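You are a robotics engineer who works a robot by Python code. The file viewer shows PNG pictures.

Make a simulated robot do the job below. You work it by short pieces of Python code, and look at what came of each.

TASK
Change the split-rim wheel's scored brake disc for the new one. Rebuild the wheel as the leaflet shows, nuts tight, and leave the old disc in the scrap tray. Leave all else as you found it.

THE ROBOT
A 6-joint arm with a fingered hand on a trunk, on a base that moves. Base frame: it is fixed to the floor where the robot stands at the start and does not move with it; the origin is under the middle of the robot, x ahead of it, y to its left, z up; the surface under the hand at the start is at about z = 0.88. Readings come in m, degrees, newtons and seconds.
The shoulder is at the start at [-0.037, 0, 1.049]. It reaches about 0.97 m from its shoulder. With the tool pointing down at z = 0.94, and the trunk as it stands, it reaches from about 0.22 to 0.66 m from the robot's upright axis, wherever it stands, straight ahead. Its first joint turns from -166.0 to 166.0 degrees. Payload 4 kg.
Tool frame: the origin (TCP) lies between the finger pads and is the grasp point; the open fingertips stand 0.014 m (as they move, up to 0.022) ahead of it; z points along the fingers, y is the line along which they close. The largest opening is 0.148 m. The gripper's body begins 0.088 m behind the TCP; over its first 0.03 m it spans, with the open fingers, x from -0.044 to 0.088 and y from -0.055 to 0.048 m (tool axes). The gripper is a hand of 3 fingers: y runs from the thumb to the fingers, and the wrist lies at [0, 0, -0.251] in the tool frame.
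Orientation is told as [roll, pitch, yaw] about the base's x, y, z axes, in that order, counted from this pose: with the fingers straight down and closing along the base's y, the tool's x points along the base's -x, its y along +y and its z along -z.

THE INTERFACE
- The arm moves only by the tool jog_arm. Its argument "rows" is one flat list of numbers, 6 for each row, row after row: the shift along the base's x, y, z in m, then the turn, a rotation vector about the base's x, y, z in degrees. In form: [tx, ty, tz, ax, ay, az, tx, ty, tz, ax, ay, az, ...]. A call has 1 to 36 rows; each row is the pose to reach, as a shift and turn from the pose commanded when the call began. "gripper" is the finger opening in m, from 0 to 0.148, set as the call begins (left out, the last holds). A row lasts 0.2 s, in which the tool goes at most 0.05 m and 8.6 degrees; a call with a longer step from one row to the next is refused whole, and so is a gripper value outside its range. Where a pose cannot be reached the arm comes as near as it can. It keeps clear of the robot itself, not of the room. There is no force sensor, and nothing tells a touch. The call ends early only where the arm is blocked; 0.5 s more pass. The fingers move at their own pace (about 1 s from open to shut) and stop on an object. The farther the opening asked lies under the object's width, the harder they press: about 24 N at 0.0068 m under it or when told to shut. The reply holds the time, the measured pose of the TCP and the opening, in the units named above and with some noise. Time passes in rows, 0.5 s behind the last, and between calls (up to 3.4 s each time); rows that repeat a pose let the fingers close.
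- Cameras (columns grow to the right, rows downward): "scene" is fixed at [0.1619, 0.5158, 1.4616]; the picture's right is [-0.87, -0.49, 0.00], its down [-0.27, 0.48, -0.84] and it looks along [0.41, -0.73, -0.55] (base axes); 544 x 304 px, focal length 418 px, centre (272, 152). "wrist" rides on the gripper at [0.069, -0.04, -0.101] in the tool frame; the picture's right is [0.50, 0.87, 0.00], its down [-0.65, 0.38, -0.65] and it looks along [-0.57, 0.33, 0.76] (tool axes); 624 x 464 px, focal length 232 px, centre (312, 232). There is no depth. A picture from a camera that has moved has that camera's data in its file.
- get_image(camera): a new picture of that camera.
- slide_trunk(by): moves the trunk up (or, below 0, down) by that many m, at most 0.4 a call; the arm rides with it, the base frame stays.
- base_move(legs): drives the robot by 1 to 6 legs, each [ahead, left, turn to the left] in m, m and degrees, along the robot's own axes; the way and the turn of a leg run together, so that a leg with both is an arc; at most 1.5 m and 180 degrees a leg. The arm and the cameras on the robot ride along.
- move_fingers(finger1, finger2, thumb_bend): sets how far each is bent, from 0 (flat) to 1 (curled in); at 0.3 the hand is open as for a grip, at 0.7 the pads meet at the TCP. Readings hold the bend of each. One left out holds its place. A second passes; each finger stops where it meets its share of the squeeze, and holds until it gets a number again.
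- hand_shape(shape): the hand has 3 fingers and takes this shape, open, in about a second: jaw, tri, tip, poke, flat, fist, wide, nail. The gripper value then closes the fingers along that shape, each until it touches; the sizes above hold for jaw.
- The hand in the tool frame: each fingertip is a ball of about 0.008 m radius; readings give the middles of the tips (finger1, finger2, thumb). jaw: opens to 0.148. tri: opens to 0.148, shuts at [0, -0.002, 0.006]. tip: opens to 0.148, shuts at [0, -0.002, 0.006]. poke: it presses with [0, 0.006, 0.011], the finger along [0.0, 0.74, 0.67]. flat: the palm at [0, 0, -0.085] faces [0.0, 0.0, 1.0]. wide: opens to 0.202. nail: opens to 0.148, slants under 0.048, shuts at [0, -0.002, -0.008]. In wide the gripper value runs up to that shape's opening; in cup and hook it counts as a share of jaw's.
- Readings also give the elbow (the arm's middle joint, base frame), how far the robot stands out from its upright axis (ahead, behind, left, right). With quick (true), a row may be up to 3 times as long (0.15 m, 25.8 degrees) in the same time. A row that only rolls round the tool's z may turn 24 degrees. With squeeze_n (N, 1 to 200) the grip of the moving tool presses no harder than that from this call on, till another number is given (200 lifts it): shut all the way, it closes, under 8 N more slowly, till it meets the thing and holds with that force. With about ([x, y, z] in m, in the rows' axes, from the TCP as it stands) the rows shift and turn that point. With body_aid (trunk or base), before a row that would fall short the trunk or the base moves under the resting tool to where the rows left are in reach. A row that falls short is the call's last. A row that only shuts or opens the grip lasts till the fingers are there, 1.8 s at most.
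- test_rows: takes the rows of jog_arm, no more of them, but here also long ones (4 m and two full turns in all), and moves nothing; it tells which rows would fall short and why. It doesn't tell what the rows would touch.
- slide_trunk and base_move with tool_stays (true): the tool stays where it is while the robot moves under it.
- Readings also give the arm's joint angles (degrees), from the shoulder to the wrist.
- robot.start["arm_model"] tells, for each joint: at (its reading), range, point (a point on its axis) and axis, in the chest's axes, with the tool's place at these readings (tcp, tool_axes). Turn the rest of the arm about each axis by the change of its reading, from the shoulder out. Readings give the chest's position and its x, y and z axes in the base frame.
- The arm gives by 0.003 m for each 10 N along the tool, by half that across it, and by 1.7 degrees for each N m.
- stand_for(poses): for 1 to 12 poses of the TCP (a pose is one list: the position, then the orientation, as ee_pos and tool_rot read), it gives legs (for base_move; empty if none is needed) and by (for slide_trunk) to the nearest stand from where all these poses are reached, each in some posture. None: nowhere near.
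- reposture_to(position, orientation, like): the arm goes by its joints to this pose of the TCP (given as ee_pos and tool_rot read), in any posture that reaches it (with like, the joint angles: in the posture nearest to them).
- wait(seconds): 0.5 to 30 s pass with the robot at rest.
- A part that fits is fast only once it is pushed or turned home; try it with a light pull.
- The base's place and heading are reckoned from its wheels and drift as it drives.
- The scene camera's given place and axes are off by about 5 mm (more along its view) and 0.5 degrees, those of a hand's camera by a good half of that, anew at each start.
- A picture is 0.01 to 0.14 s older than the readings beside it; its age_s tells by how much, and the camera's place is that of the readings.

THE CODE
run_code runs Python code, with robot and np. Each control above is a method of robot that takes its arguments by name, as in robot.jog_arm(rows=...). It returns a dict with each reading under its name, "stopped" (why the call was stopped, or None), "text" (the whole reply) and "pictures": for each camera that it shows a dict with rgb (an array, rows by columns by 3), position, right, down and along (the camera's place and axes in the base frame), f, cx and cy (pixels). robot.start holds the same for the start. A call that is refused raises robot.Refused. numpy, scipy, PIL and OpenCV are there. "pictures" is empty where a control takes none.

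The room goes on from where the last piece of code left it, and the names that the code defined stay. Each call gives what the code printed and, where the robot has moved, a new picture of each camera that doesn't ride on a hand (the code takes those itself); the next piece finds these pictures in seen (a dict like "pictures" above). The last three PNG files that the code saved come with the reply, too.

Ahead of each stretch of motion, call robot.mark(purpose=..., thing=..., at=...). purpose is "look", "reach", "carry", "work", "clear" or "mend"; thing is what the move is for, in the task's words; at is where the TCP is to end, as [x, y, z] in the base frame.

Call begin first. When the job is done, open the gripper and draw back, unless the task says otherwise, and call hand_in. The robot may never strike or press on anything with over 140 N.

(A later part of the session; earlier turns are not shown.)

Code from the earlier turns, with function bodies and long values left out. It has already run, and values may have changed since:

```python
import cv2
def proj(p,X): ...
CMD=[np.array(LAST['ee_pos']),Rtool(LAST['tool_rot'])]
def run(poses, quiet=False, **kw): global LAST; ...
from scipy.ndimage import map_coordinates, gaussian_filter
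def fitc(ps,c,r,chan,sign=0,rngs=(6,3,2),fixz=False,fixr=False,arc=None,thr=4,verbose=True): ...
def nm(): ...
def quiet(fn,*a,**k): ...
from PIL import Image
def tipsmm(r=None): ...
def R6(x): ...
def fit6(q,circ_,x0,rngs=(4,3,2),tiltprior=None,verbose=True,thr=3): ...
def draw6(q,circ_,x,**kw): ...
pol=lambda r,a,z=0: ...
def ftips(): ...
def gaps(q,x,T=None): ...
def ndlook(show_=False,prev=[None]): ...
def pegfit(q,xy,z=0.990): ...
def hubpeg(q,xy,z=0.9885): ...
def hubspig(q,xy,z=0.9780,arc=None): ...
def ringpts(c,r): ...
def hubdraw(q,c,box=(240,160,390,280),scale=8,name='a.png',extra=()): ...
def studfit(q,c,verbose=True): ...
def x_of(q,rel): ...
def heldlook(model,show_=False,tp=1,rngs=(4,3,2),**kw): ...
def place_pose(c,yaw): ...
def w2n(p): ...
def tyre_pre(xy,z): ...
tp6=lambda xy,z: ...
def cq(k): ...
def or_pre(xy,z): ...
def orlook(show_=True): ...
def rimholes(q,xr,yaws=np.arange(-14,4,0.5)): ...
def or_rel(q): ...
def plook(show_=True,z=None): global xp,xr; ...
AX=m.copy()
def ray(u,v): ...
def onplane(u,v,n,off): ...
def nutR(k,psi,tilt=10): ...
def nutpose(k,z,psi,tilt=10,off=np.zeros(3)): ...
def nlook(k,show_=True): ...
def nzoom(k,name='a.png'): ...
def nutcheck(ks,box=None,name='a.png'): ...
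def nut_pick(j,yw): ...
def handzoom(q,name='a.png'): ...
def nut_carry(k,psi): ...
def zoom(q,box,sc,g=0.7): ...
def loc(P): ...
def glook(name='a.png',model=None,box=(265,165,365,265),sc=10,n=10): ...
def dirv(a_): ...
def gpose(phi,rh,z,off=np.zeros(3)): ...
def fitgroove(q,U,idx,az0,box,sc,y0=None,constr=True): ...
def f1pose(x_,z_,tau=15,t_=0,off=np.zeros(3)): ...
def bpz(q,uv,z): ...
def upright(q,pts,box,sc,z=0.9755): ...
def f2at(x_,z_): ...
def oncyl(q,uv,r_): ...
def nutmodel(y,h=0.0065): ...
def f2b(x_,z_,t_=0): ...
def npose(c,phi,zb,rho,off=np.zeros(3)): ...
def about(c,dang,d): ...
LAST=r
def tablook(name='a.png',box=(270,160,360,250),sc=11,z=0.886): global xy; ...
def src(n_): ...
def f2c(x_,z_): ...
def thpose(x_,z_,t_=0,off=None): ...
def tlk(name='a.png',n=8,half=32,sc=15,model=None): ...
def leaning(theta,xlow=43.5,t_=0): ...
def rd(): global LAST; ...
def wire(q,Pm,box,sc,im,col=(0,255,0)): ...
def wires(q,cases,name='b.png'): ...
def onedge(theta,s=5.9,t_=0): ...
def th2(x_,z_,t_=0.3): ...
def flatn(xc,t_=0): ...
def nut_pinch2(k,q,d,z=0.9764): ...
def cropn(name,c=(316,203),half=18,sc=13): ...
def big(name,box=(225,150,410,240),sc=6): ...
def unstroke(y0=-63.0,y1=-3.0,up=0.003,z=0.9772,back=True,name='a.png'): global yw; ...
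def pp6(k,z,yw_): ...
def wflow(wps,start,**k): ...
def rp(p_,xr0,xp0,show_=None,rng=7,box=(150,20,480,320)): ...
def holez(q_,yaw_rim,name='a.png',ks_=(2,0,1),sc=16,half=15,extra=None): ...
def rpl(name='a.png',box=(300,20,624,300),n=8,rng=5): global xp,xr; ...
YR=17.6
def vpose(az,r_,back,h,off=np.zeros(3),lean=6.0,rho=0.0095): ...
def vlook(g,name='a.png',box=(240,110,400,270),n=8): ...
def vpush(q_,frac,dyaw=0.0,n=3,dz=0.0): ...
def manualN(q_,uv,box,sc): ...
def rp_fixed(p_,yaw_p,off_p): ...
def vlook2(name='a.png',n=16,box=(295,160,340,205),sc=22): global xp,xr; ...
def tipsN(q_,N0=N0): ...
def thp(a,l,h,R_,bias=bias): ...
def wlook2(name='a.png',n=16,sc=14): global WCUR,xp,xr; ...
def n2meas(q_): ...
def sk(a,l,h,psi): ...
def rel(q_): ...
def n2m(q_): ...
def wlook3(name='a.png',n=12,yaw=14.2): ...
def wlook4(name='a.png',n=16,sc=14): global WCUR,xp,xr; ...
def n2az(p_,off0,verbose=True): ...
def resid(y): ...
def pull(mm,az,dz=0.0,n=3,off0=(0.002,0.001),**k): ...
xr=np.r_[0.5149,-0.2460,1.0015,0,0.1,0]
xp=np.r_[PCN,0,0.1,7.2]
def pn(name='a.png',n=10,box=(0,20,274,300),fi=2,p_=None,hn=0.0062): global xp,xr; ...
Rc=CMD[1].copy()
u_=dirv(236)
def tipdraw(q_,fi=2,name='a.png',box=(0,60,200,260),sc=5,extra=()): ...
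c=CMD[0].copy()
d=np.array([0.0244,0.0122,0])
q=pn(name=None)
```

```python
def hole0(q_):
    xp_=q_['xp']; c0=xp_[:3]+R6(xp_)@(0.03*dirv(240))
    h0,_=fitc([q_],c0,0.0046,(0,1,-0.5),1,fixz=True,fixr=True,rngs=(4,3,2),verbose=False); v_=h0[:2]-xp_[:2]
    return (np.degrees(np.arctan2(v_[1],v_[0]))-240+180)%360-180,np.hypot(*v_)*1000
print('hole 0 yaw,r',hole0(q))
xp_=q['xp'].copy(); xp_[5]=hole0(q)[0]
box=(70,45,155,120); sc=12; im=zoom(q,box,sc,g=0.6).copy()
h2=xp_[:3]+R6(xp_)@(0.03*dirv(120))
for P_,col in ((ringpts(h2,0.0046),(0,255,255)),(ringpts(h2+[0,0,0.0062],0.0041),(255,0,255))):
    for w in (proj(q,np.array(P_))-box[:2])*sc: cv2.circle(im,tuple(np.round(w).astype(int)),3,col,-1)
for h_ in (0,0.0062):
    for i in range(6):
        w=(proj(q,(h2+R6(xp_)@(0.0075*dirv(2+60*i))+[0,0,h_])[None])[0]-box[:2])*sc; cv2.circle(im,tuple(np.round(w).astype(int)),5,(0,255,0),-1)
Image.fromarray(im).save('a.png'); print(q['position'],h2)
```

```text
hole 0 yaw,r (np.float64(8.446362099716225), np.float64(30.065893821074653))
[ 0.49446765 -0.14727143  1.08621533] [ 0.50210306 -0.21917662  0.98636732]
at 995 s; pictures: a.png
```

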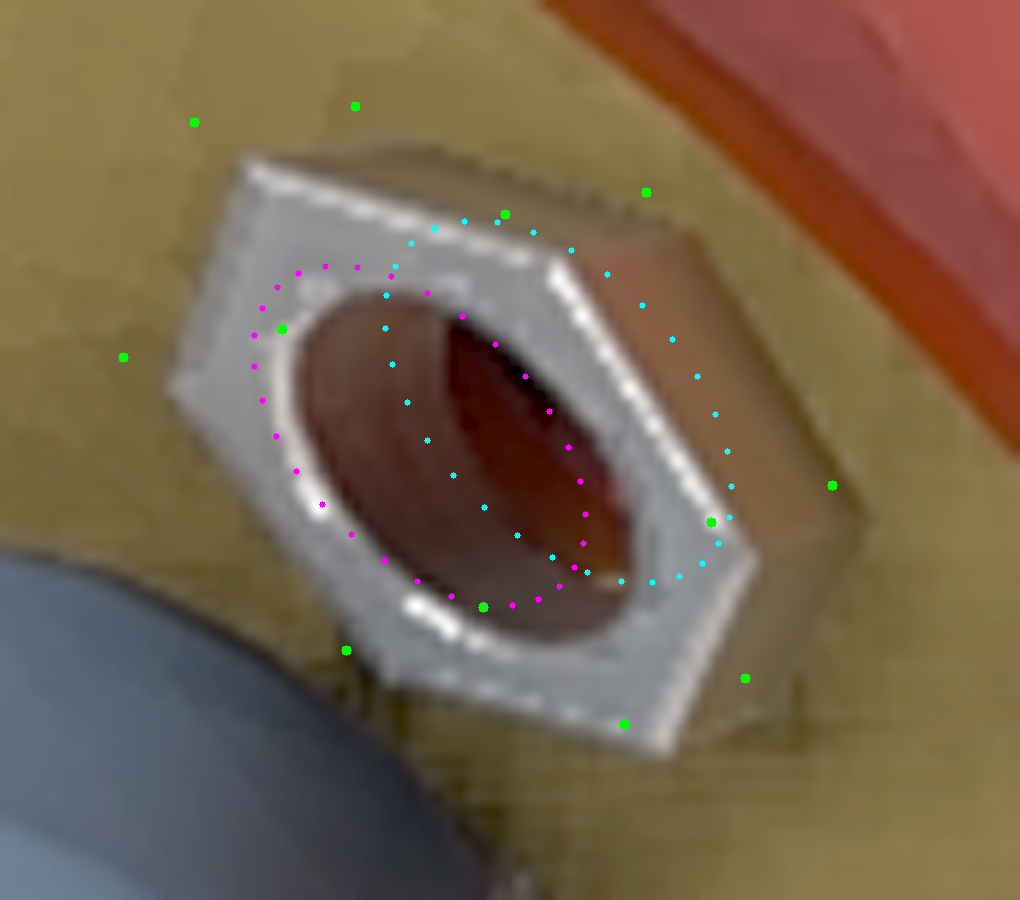

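```python
def Aerr(yawt=None):
    yawt=YR+0.7 if yawt is None else yawt
    d_=(xp[:3]+0.03*dirv(xp[5]+60))-(xr[:3]+0.03*dirv(yawt+60)); print('  far point error: across %.2f along %.2f'%(d_@dirv(yawt+150)*1000,d_@dirv(yawt+60)*1000))
Aerr()
c=CMD[0].copy(); c1=c+[0.0012,-0.0005,-0.003]; u_=dirv(160)
r=run([(c+[0.0012,-0.0005,-0.0015],Rc),(c1,Rc),(c1+0.0015*u_,Rc),(c1+0.0035*u_,Rc),(c1+0.0055*u_,Rc)],quiet=True); print(tipsmm(),LAST['bend'])
q=pn(name=None); tipdraw(q); Aerr()
```

```text
far point error: across -11.27 along 5.70
   err mm [ 0.5 -1.5  1.2] deg [-0.2  0.2 -0. ] w 0.1555
[[82.7, 48.2, 0.1], [-88.2, 51.3, -4.3], [0.1, -100.9, -4.7]] [0.18, 0.13, 0.05]
  rim [ 0.5142 -0.2472  1.002 ] tilt [-0.   0.1] plate-rim [6.02 5.25] nuts (yaw,r,score) [[9.2, 30.1, 235.3], [6.6, 30.0, 241.9]] tip [-7.9  8.3  3.8]
  hole errors mm [[7.1, 0.5], [9.6, 8.5], [1.4, 6.7]]
  far point error: across -10.01 along 5.92
at 997 s; pictures: scene, a.png
```

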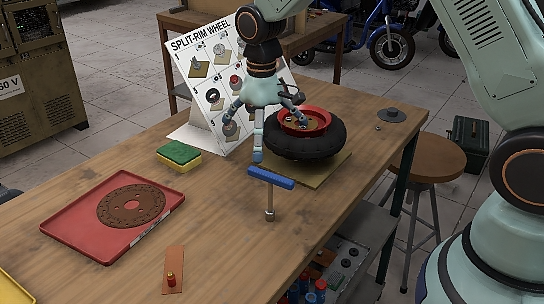

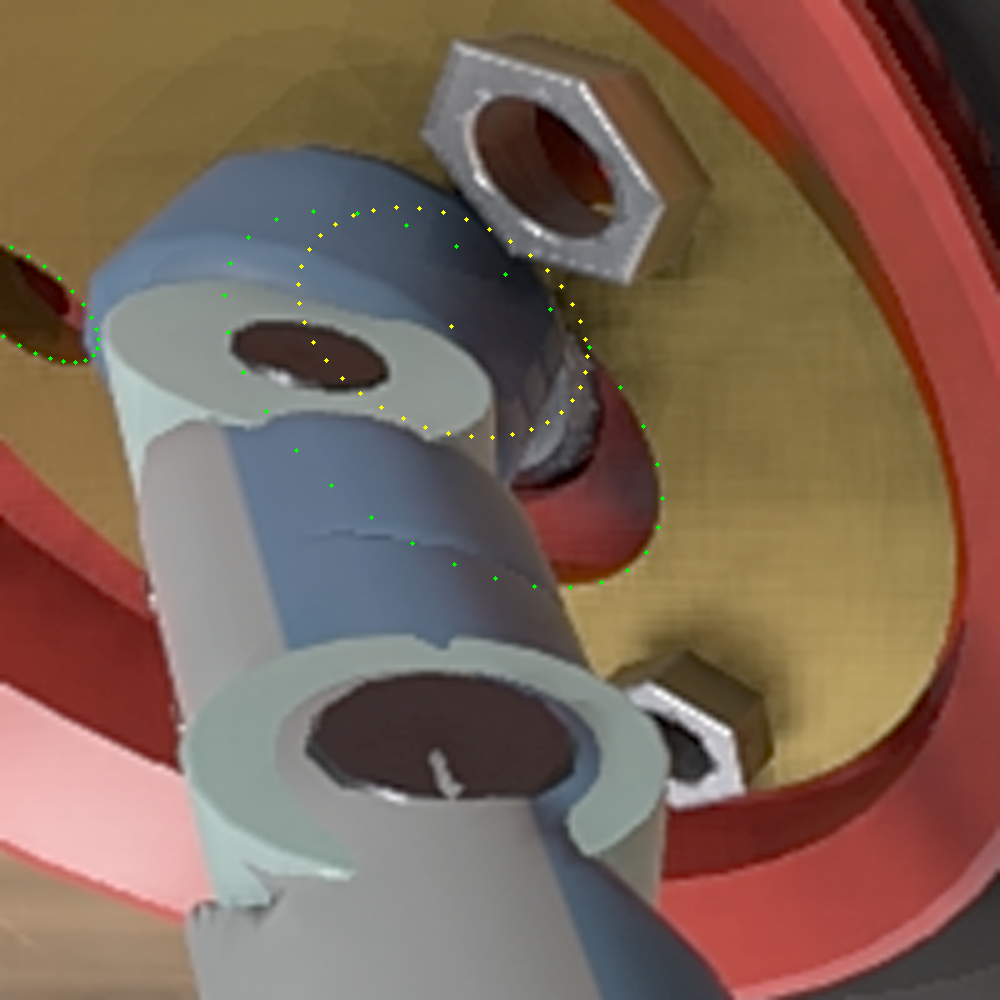

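```python
c=CMD[0].copy(); u_=dirv(170)
r=run([(c+s_*1e-3*u_+[0,0,-0.0004],Rc) for s_ in (1.8,3.7,5.5)],quiet=True); print(tipsmm(),LAST['bend'])
q=pn(name=None); tipdraw(q); Aerr()
```

```text
err mm [ 1.5 -0.6  0.9] deg [0.  0.4 0.2] w 0.156
[[82.7, 48.2, 0.1], [-88.2, 51.3, -4.3], [0.1, -100.9, -4.7]] [0.18, 0.13, 0.05]
  rim [ 0.5143 -0.2462  1.0014] tilt [-0.   0.1] plate-rim [1.22 6.15] nuts (yaw,r,score) [[10.7, 30.5, 313.3], [8.3, 29.8, 249.8]] tip [-8.2  7.4  3.7]
  hole errors mm [[2.2, 2.3], [4.1, 8.9], [-2.6, 7.3]]
  far point error: across -4.28 along 5.95
at 998 s; pictures: scene, a.png
```

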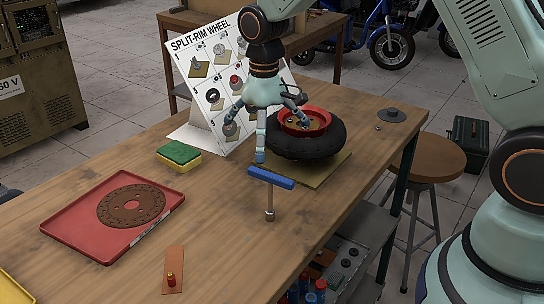

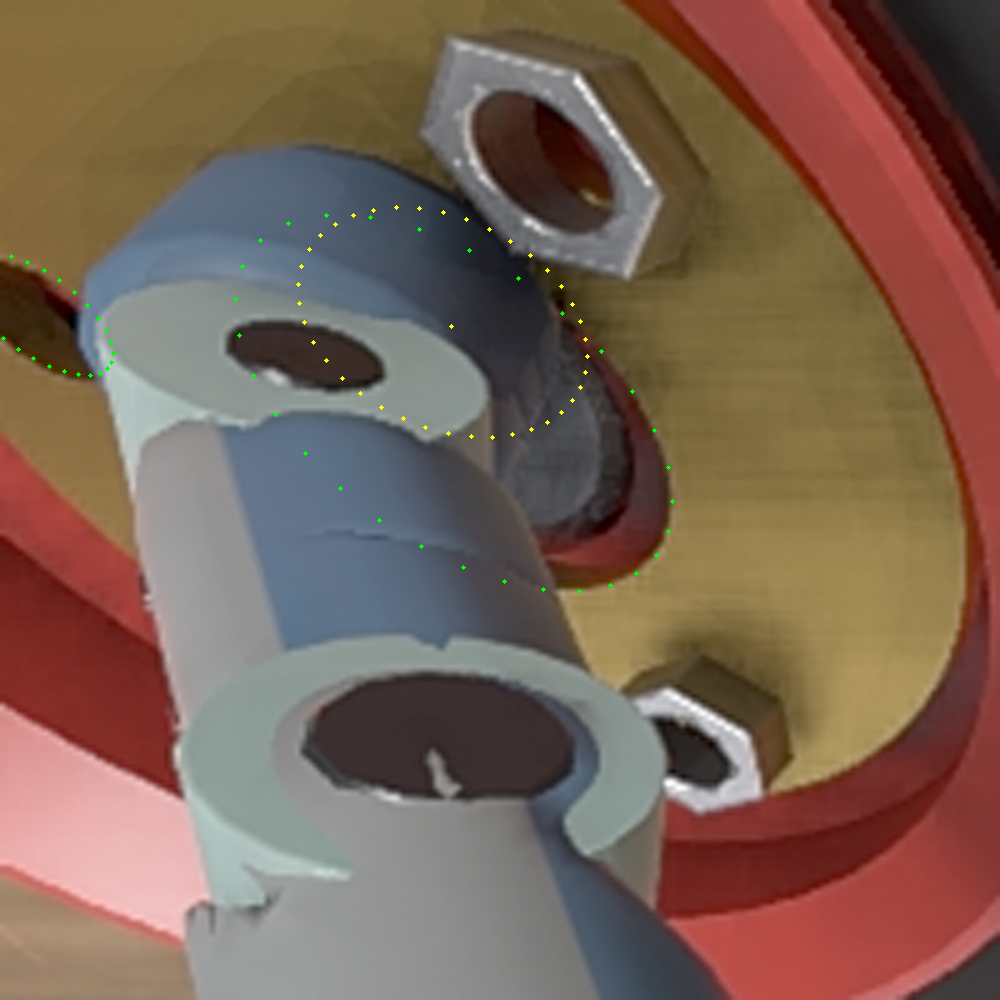

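```python
c=CMD[0].copy(); u_=dirv(184)
r=run([(c+s_*1e-3*u_+[0,0,-0.0002],Rc) for s_ in (1.7,3.3)],quiet=True); print(tipsmm(),LAST['bend'])
q=pn(name=None); tipdraw(q); Aerr()
```

```text
err mm [ 0.6 -0.5  0.6] deg [-0.3  0.3  0.3] w 0.1562
[[82.7, 48.2, 0.1], [-88.2, 51.3, -4.3], [0.2, -102.4, -6.4]] [0.18, 0.13, 0.05]
  rim [ 0.514  -0.2465  1.0019] tilt [-0.2  0.1] plate-rim [-1.8   7.07] nuts (yaw,r,score) [[12.7, 30.6, 333.7], [9.1, 29.6, 253.7]] tip [-9.3  5.8  4.7]
  hole errors mm [[-1.0, 3.9], [0.5, 9.4], [-4.9, 7.9]]
  far point error: across -0.42 along 6.34
at 998 s; pictures: scene, a.png
```

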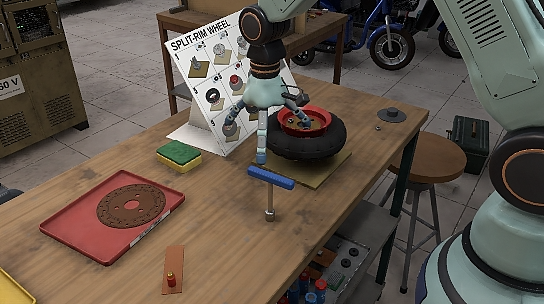

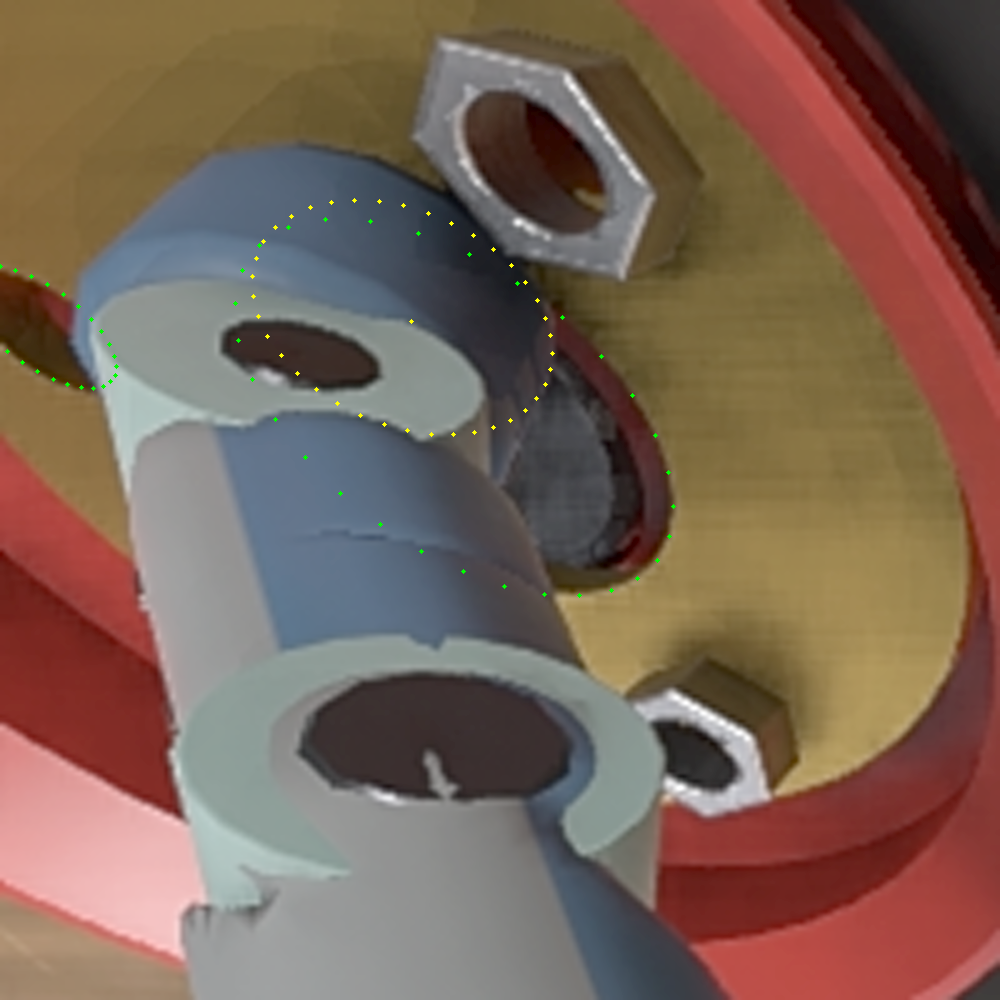

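```python
c=CMD[0].copy(); h0=0.03*dirv(11.3+240); d=h0-np.array([-0.0086,0.0066,0])+[0.0005,0,0]; d[2]=0; b_=-0.0015*dirv(160)
r=run([(c+b_+[0,0,0.001],Rc),(c+b_+[0,0,0.006],Rc),(c+0.15*d+[0,0,0.012],Rc),(c+0.5*d+[0,0,0.013],Rc),(c+0.85*d+[0,0,0.011],Rc),(c+d+[0,0,0.0075],Rc),(c+d+[0,0,0.005],Rc)],quiet=True); print(tipsmm(),LAST['bend'])
q=pn(name='b.png',box=(0,60,274,340)); tipdraw(q); Aerr(); print('hole 0 rel',np.round(0.03*dirv(xp[5]+240)*1000,1))
```

```text
err mm [ 0.1 -0.7  0.5] deg [ 0.1  0.1 -0. ] w 0.1555
[[82.7, 48.2, 0.1], [-88.2, 51.3, -4.3], [0.2, -100.6, -5.2]] [0.18, 0.13, 0.05]
  rim [ 0.5141 -0.2464  1.0012] tilt [-0.   0.1] plate-rim [-1.78  7.02] nuts (yaw,r,score) [[11.4, 30.4, 423.0], [9.1, 29.5, 332.8]] tip [-10.1 -28.1   8. ]
  hole errors mm [[-0.9, 3.6], [0.8, 9.5], [-5.2, 8.0]]
  far point error: across -0.76 along 6.26
hole 0 rel [ -9.9 -28.3   0. ]
at 1000 s; pictures: scene, b.png, a.png
```

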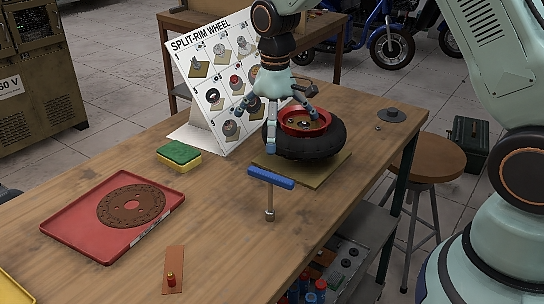

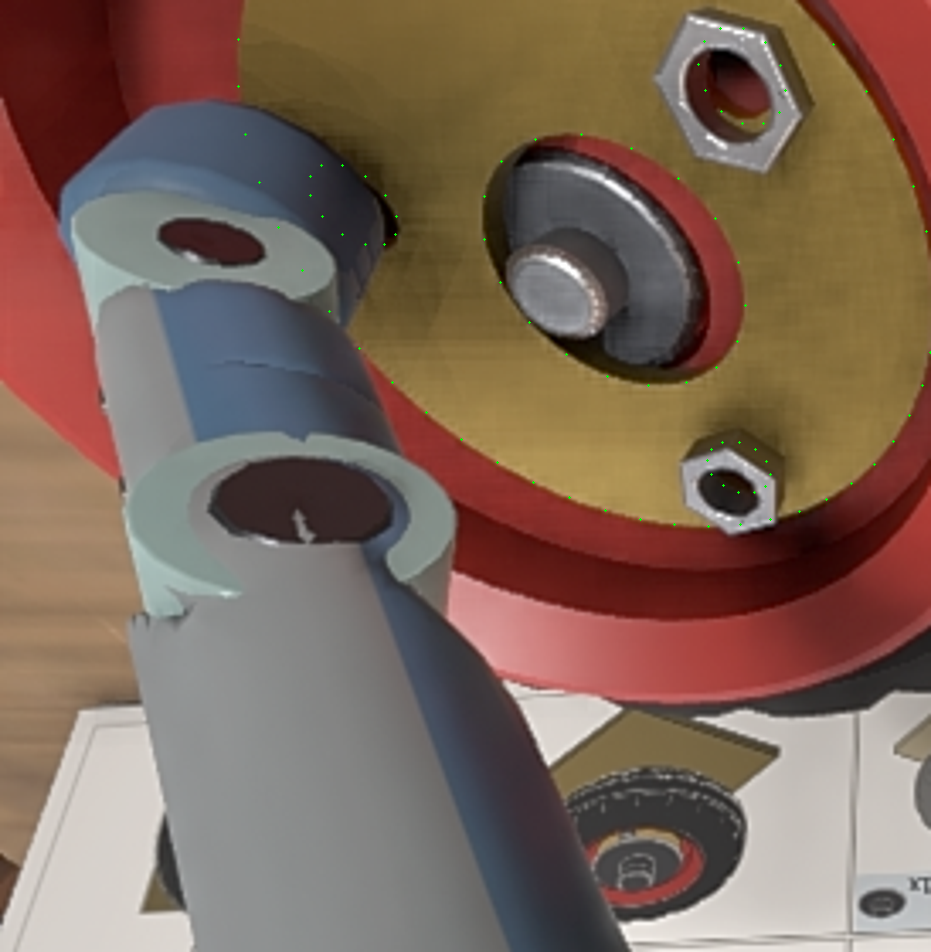

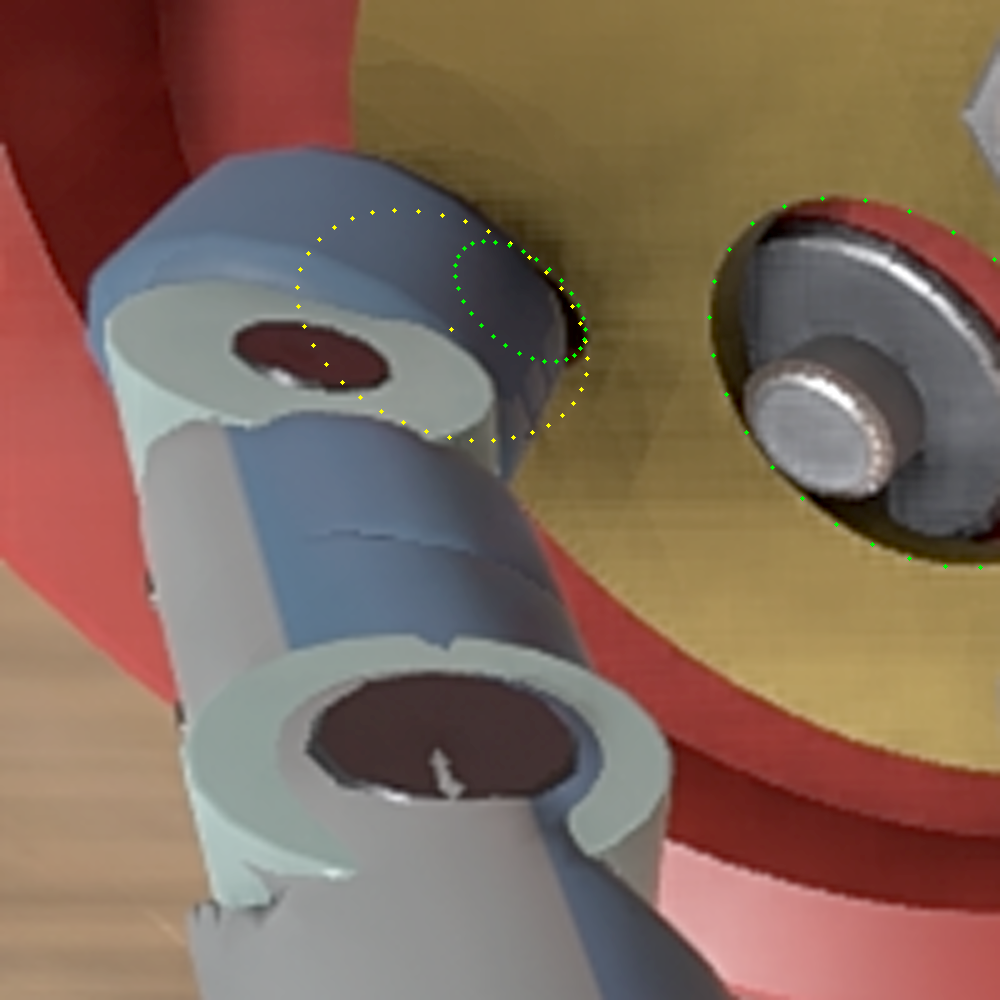

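```python
c=CMD[0].copy(); dv=np.array([0.0055,-0.0079,0]); cz=c+[0,0,-0.0050]
r=run([(c+[0,0,-0.003],Rc),(cz+[0,0,0.0003],Rc),(cz+0.12*dv,Rc),(cz+0.3*dv,Rc),(cz+0.5*dv,Rc),(cz+0.7*dv,Rc)],quiet=True); print(tipsmm(),LAST['bend'])
q=pn(name='a.png',box=(0,40,274,320)); Aerr()
```

```text
err mm [-2.3 -0.2  1.1] deg [-0.3  0.4 -0.2] w 0.1564
[[82.7, 48.2, 0.1], [-88.2, 51.3, -4.3], [0.0, -101.8, -5.9]] [0.18, 0.13, 0.05]
  rim [ 0.5134 -0.2466  1.0013] tilt [-0.1 -0.3] plate-rim [-2.24  3.62] nuts (yaw,r,score) [[14.0, 30.6, 446.4], [11.9, 29.6, 352.5]] tip [ -6.8 -29.9   5.2]
  hole errors mm [[-1.7, 1.5], [-0.7, 5.2], [-4.3, 4.2]]
  far point error: across 0.39 along 2.98
at 1002 s; pictures: scene, a.png
```

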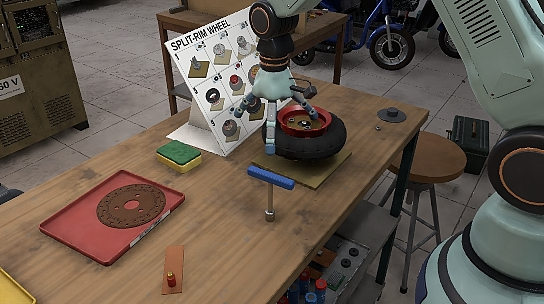

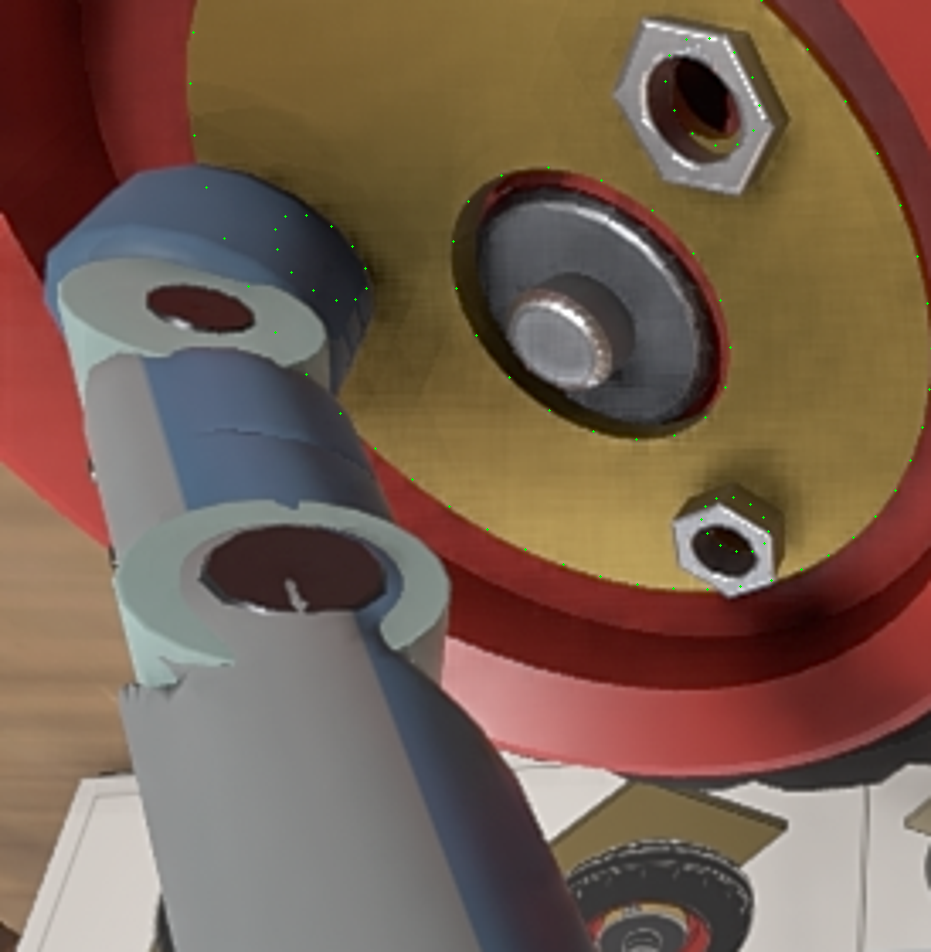

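```python
c=CMD[0].copy(); dv=np.array([0.0044,-0.0033,-0.0002])
r=run([(c+f_*dv,Rc) for f_ in (0.3,0.6,0.85)],quiet=True); print(tipsmm(),LAST['bend'])
q=pn(name='a.png',box=(0,40,274,320)); Aerr()
```

```text
err mm [0.3 0.9 0.4] deg [-0.4  0.5 -0.2] w 0.1572
[[82.7, 48.2, 0.1], [-88.2, 51.3, -4.3], [0.4, -103.6, -6.4]] [0.18, 0.13, 0.05]
  rim [ 0.5144 -0.246   1.001 ] tilt [-0.3 -0.4] plate-rim [-1.1  -0.07] nuts (yaw,r,score) [[17.4, 30.4, 418.1], [16.3, 29.4, 323.2]] tip [ -5.1 -30.5   5.1]
  hole errors mm [[-1.1, -0.2], [-1.0, 0.0], [-1.2, -0.0]]
  far point error: across 0.56 along -0.30
at 1003 s; pictures: scene, a.png
```

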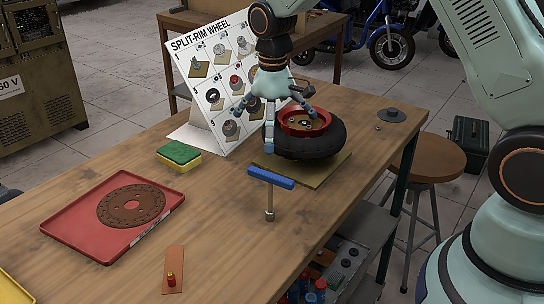

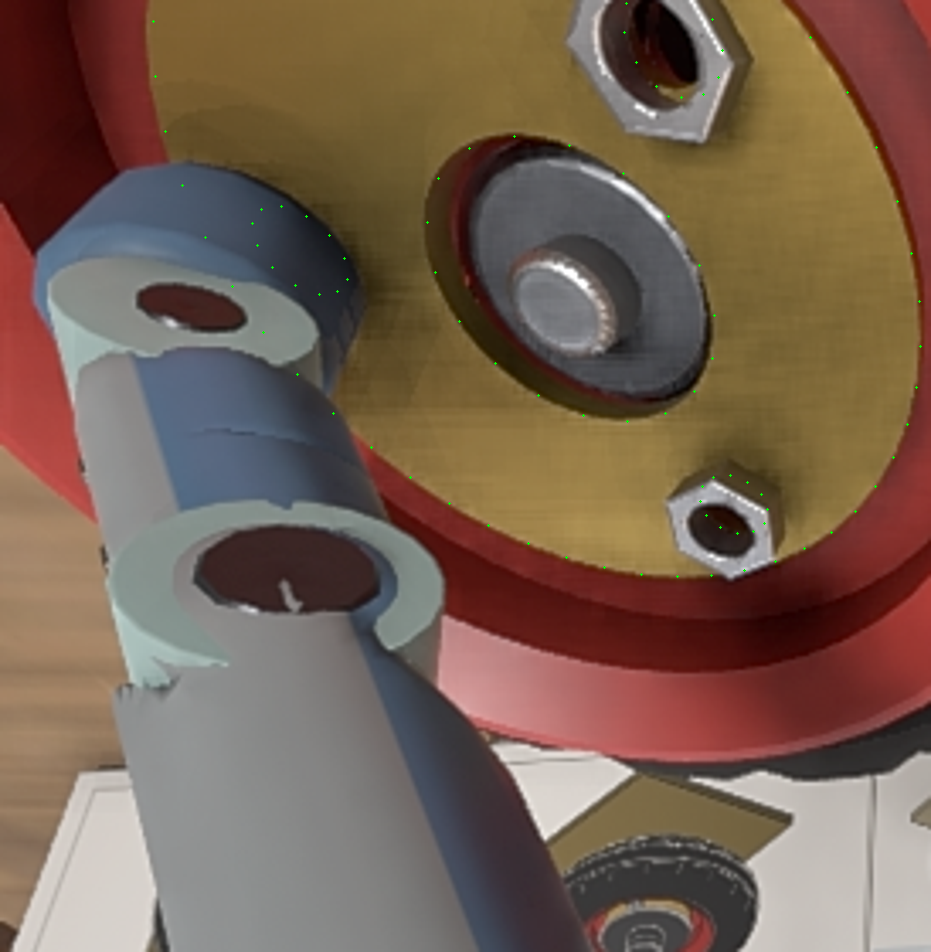

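```python
c=CMD[0].copy(); c1=c+0.0008*dirv(10); b_=-0.0012*dirv(-35)
r=run([(c1,Rc),(c1,Rc),(c1+b_+[0,0,0.0008],Rc),(c1+1.6*b_+[0,0,0.004],Rc),(c1+1.6*b_+[0,0,0.012],Rc),(c1+[0.002,0.012,0.018],Rc),(c1+[0.004,0.030,0.019],Rc)],quiet=True); print(tipsmm(),LAST['bend'])
q=pn(name='a.png',box=(0,40,274,320),n=20); Aerr()
try: print('hole 0',hole0(q))
except Exception as ex: print(ex)
Image.fromarray(holez(q,YR,ks_=(2,0,1),sc=10,half=22,extra=0.0062)).save('b.png')
```

```text
err mm [-1.  -0.2 -0.5] deg [-0.   0.1 -0.1] w 0.1558
[[82.7, 48.2, 0.1], [-88.2, 51.3, -4.3], [-0.7, -101.2, -5.0]] [0.18, 0.13, 0.05]
  rim [ 0.513  -0.2465  1.0015] tilt [-0.1  0.1] plate-rim [-0.37 -0.05] nuts (yaw,r,score) [[18.7, 30.4, 366.8], [16.5, 29.5, 316.9]] tip [ 0.9  0.3 19.3]
  hole errors mm [[-0.4, 0.2], [-0.5, -0.2], [-0.1, -0.1]]
  far point error: across 0.25 along -0.12
hole 0 (np.float64(19.608561807300077), np.float64(29.894235212542842))
at 1004 s; pictures: scene, a.png, b.png
```

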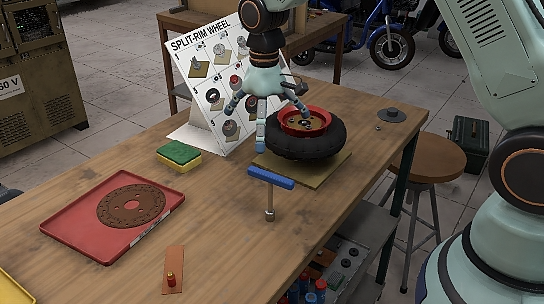

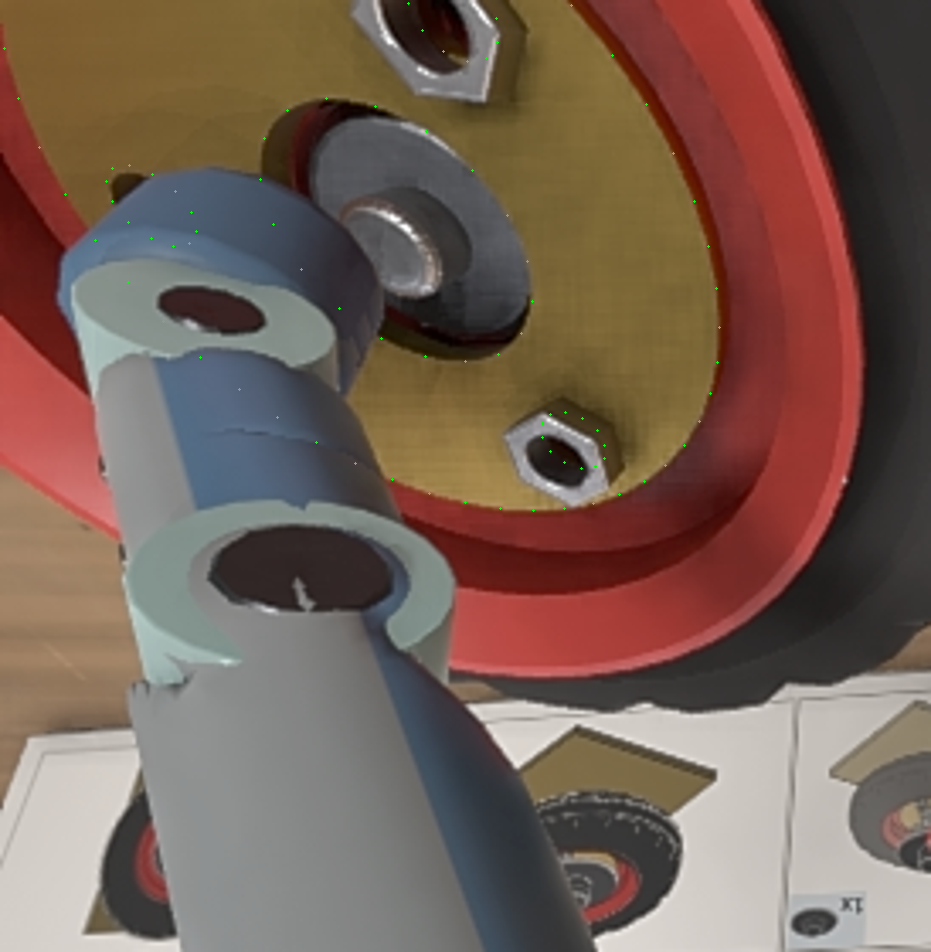

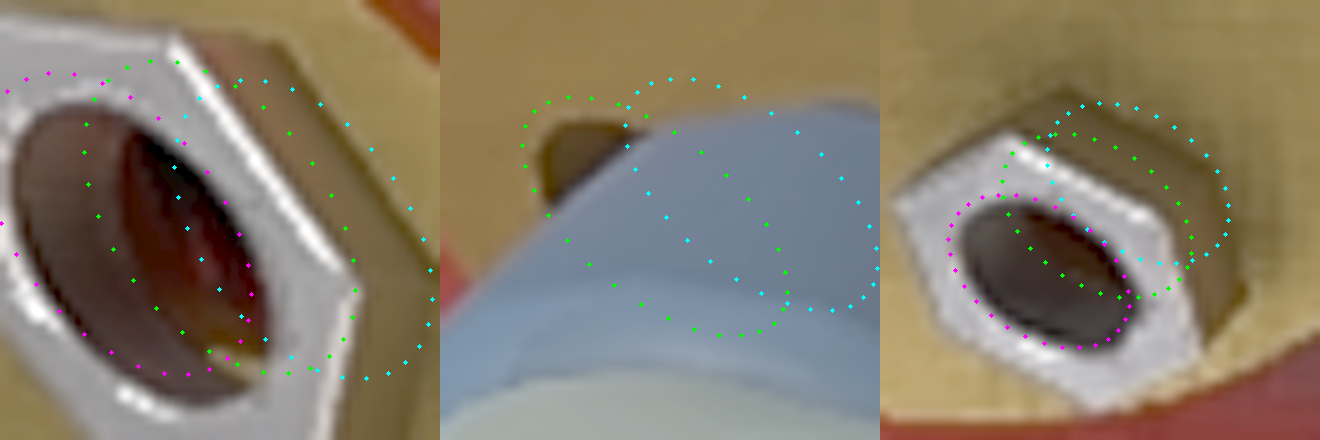

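```python
YPL=18.9
def n2off(q_,yaw=None,hn=0.0062,name='a.png'):
    xp_=q_['xp'].copy(); xp_[5]=YPL if yaw is None else yaw; h2=xp_[:3]+R6(xp_)@(0.03*dirv(120)); G=q_['rgb'].astype(float).sum(2); best=None
    def val(c_,r_):
        U=proj(q_,np.array(ringpts(c_,r_))); return map_coordinates(G,[U[:,1]-0.5,U[:,0]-0.5],order=1).mean()
    for s_ in (-1,0,1,2):
        try: n1,_=fitc([q_],h2+[0,0,hn]+s_*1e-3*dirv(25),0.0041,(1,1,1),1,fixz=True,fixr=True,rngs=(3,2,1.5),verbose=False)
        except Exception: continue
        c_=np.r_[n1[:2],h2[2]+hn]; sc_=val(c_,0.0047)-val(c_,0.0036)
        if best is None or sc_>best[0]: best=(sc_,c_)
    d_=(best[1]-h2)*1000; tp=(q_['tcp']+q_['R']@np.array(LAST['fingertips'][2])-best[1]+[0,0,hn])*1000
    print('  nut2-hole along %.2f radial %.2f | thumb-nut %.1f %.1f h %.1f'%(d_@dirv(xp_[5]+30),d_@dirv(xp_[5]+120),tp@dirv(23),tp@dirv(113),tp[2]))
    u=np.round(proj(q_,h2[None])[0]).astype(int); box=(max(0,u[0]-60),u[1]-35,u[0]+35,u[1]+50); sc=10; im=zoom(q_,box,sc,g=0.6).copy()
    for P_,col in ((ringpts(h2,0.0046),(0,255,255)),(ringpts(h2+[0,0,hn],0.0041),(255,0,255))):
        for w in (proj(q_,np.array(P_))-box[:2])*sc: cv2.circle(im,tuple(np.round(w).astype(int)),3,col,-1)
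    Image.fromarray(im).save(name)
robot.mark(purpose='mend',thing='nut lying beside its hole on the gold plate',at=[float(v) for v in CMD[0]+[-0.009,0.025,-0.012]])
c=CMD[0].copy(); d=np.array([-0.0050-0.0009,0.0274-0.0003,0])
r=run([(c+0.3*d,Rc),(c+0.7*d+[0,0,-0.002],Rc),(c+0.95*d+[0,0,-0.006],Rc),(c+d+[0,0,-0.0095],Rc),(c+d+[0,0,-0.0115],Rc)],quiet=True); print(tipsmm(),LAST['bend'])
q=pn(name=None); n2off(q)
```

```text
err mm [ 0.4 -2.1  0.8] deg [-0.   0.1 -0.1] w 0.1558
[[82.7, 48.2, 0.1], [-88.2, 51.3, -4.3], [-0.7, -101.2, -5.0]] [0.18, 0.13, 0.05]
  rim [ 0.5128 -0.2468  1.0029] tilt [-0.   0.1] plate-rim [-0.44  0.15] nuts (yaw,r,score) [[11.5, 32.1, 67.6], [16.5, 29.5, 265.5]] tip [-3.1 26.9  8.7]
  hole errors mm [[-0.3, -0.2], [-0.2, 0.4], [-0.8, 0.2]]
  nut2-hole along 1.21 radial -0.47 | thumb-nut 19.5 -1.2 h 8.6
at 1006 s; pictures: scene, a.png
```

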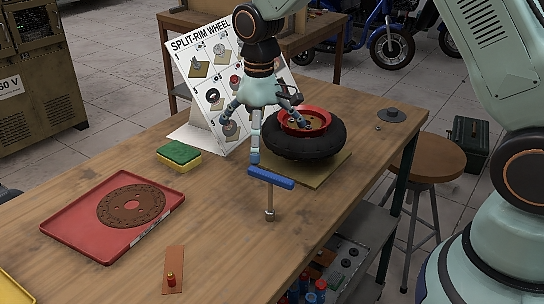

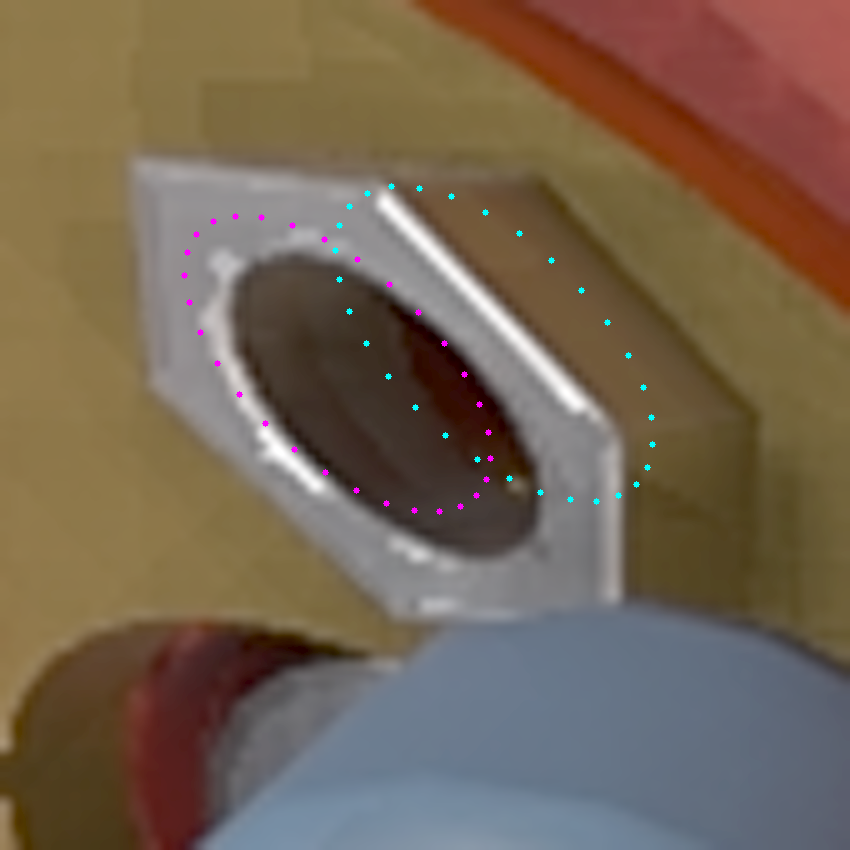

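```python
def nstep(mm,az=200,dz=0.0,n=1):
    c=CMD[0].copy(); d=mm*1e-3*dirv(az)+[0,0,dz]
    quiet(run,[(c+f_*d,CMD[1]) for f_ in np.arange(1,n+1)/n]); q_=quiet(pn,None); print('  plate-rim',np.round((xp[:2]-xr[:2])*1000,2)); n2off(q_); return q_
q=nstep(3.3,197,-0.0012,n=2)
```

```text
plate-rim [-0.44  0.16]
  nut2-hole along -0.32 radial -0.22 | thumb-nut 17.8 -0.1 h 7.7
at 1007 s; pictures: scene, a.png
```

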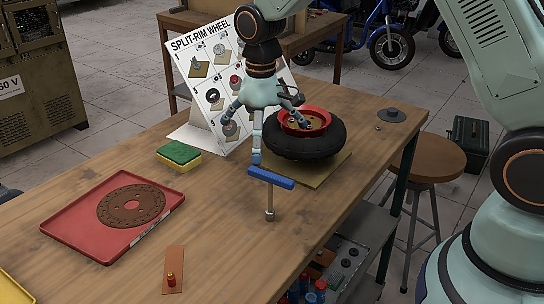

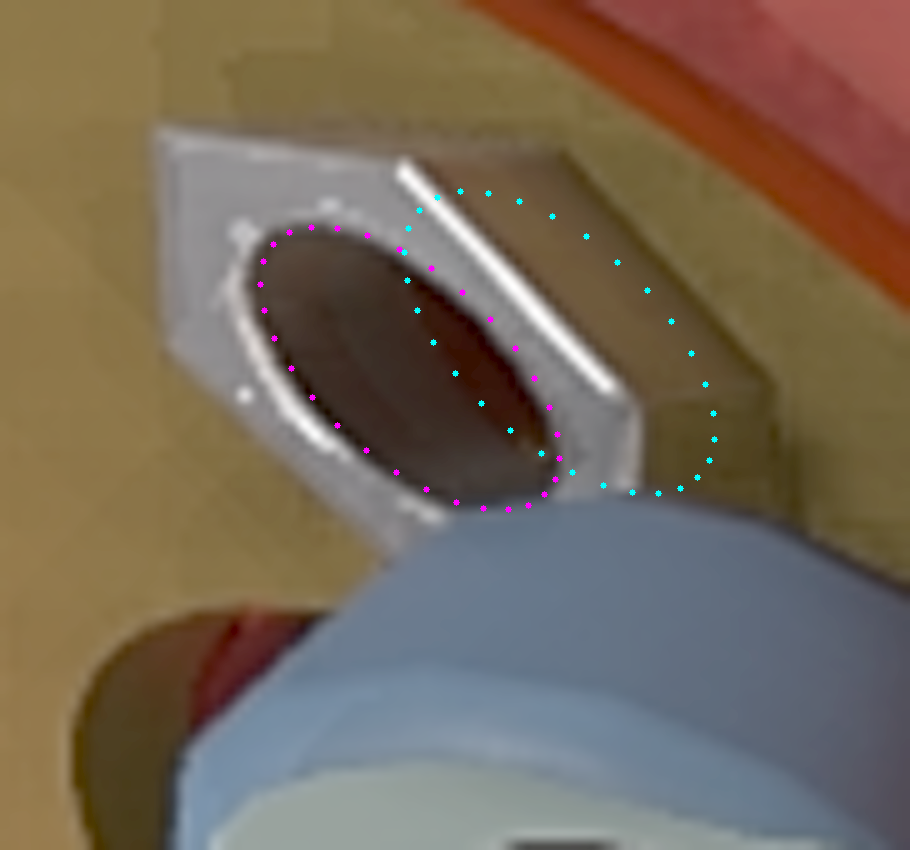

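```python
robot.mark(purpose='clear',thing='nut',at=[float(v) for v in CMD[0]+[0.003,0.0015,0.03]])
c=CMD[0].copy(); b_=0.003*dirv(25)
r=run([(c+0.7*b_+[0,0,0.0005],Rc),(c+b_+[0,0,0.005],Rc),(c+b_+[0,0,0.016],Rc),(c+b_+[0,0,0.030],Rc)],quiet=True,squeeze_n=200)
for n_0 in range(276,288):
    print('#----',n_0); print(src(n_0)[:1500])
```

```text
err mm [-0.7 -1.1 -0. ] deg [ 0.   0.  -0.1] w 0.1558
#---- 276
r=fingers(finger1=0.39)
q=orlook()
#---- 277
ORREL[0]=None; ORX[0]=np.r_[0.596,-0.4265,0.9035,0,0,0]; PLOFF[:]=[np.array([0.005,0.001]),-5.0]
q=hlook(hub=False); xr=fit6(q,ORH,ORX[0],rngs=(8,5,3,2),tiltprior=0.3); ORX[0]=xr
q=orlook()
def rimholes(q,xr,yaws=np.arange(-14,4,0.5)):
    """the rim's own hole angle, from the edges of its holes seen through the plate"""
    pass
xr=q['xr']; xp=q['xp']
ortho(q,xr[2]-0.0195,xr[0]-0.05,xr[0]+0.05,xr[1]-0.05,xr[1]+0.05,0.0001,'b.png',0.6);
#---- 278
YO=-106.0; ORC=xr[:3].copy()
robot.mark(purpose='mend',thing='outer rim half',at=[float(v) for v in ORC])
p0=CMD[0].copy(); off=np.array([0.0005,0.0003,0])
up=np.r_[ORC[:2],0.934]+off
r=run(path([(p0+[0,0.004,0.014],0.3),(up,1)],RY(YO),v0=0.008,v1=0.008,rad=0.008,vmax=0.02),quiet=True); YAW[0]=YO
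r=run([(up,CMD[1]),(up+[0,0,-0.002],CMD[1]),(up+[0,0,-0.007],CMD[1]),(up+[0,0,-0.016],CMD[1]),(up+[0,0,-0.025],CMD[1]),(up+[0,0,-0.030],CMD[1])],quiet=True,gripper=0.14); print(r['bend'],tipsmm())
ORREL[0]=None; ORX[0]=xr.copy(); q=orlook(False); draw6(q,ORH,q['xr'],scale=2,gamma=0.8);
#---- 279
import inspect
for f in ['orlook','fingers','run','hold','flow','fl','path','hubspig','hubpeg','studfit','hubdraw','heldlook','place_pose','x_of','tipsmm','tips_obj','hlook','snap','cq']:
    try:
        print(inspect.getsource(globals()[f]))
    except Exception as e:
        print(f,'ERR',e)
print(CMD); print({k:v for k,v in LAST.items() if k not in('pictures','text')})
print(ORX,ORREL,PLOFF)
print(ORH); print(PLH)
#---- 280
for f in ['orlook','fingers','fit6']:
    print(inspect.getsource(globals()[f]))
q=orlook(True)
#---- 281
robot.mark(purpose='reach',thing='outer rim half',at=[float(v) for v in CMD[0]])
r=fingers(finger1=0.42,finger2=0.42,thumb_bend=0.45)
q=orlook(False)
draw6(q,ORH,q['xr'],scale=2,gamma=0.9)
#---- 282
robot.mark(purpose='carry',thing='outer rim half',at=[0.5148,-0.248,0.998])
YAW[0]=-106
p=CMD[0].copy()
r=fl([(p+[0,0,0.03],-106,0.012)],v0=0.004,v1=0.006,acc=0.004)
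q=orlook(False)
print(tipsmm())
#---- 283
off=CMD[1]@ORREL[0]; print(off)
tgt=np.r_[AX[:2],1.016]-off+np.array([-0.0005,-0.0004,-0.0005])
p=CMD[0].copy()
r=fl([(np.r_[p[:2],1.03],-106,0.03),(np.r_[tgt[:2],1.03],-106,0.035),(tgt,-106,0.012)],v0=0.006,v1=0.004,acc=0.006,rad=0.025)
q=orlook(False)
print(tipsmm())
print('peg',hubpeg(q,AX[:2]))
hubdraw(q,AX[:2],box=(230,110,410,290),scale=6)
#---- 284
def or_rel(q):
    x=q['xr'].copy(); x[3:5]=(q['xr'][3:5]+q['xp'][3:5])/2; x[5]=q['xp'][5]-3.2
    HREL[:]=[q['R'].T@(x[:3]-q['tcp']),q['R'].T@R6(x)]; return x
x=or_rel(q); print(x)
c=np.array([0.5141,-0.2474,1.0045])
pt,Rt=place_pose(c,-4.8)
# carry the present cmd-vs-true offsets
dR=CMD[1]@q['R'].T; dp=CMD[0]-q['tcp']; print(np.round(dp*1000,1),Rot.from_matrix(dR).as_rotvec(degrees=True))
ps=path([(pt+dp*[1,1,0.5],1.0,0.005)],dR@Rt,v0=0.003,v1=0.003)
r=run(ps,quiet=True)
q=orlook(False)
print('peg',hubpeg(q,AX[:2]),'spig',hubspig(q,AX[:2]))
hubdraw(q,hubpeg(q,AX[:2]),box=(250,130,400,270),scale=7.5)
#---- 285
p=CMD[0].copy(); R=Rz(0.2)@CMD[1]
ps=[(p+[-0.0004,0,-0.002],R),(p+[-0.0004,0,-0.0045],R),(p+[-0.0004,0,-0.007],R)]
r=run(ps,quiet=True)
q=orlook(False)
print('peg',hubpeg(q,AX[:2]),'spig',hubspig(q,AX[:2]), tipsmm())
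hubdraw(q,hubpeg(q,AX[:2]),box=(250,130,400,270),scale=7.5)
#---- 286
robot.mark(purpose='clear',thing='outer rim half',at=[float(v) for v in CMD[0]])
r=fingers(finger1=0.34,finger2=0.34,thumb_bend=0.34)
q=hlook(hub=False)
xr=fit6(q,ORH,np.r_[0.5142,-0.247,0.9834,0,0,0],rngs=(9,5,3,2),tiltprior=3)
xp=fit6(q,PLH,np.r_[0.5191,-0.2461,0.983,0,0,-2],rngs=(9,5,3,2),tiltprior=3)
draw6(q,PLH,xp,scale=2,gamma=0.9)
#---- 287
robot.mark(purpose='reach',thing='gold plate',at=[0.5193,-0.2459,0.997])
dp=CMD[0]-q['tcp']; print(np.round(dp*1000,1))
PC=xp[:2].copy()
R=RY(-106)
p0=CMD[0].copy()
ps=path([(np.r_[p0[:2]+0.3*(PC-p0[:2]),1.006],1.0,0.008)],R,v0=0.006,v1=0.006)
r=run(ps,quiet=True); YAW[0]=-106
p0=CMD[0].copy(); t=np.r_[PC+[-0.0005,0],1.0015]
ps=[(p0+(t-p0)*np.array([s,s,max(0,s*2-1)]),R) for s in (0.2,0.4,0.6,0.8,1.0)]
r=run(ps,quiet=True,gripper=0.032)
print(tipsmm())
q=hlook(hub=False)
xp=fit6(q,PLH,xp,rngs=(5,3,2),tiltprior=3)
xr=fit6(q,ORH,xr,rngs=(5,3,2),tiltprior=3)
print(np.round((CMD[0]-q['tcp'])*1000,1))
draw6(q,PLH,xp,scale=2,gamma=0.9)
at 1008 s; pictures: scene
```

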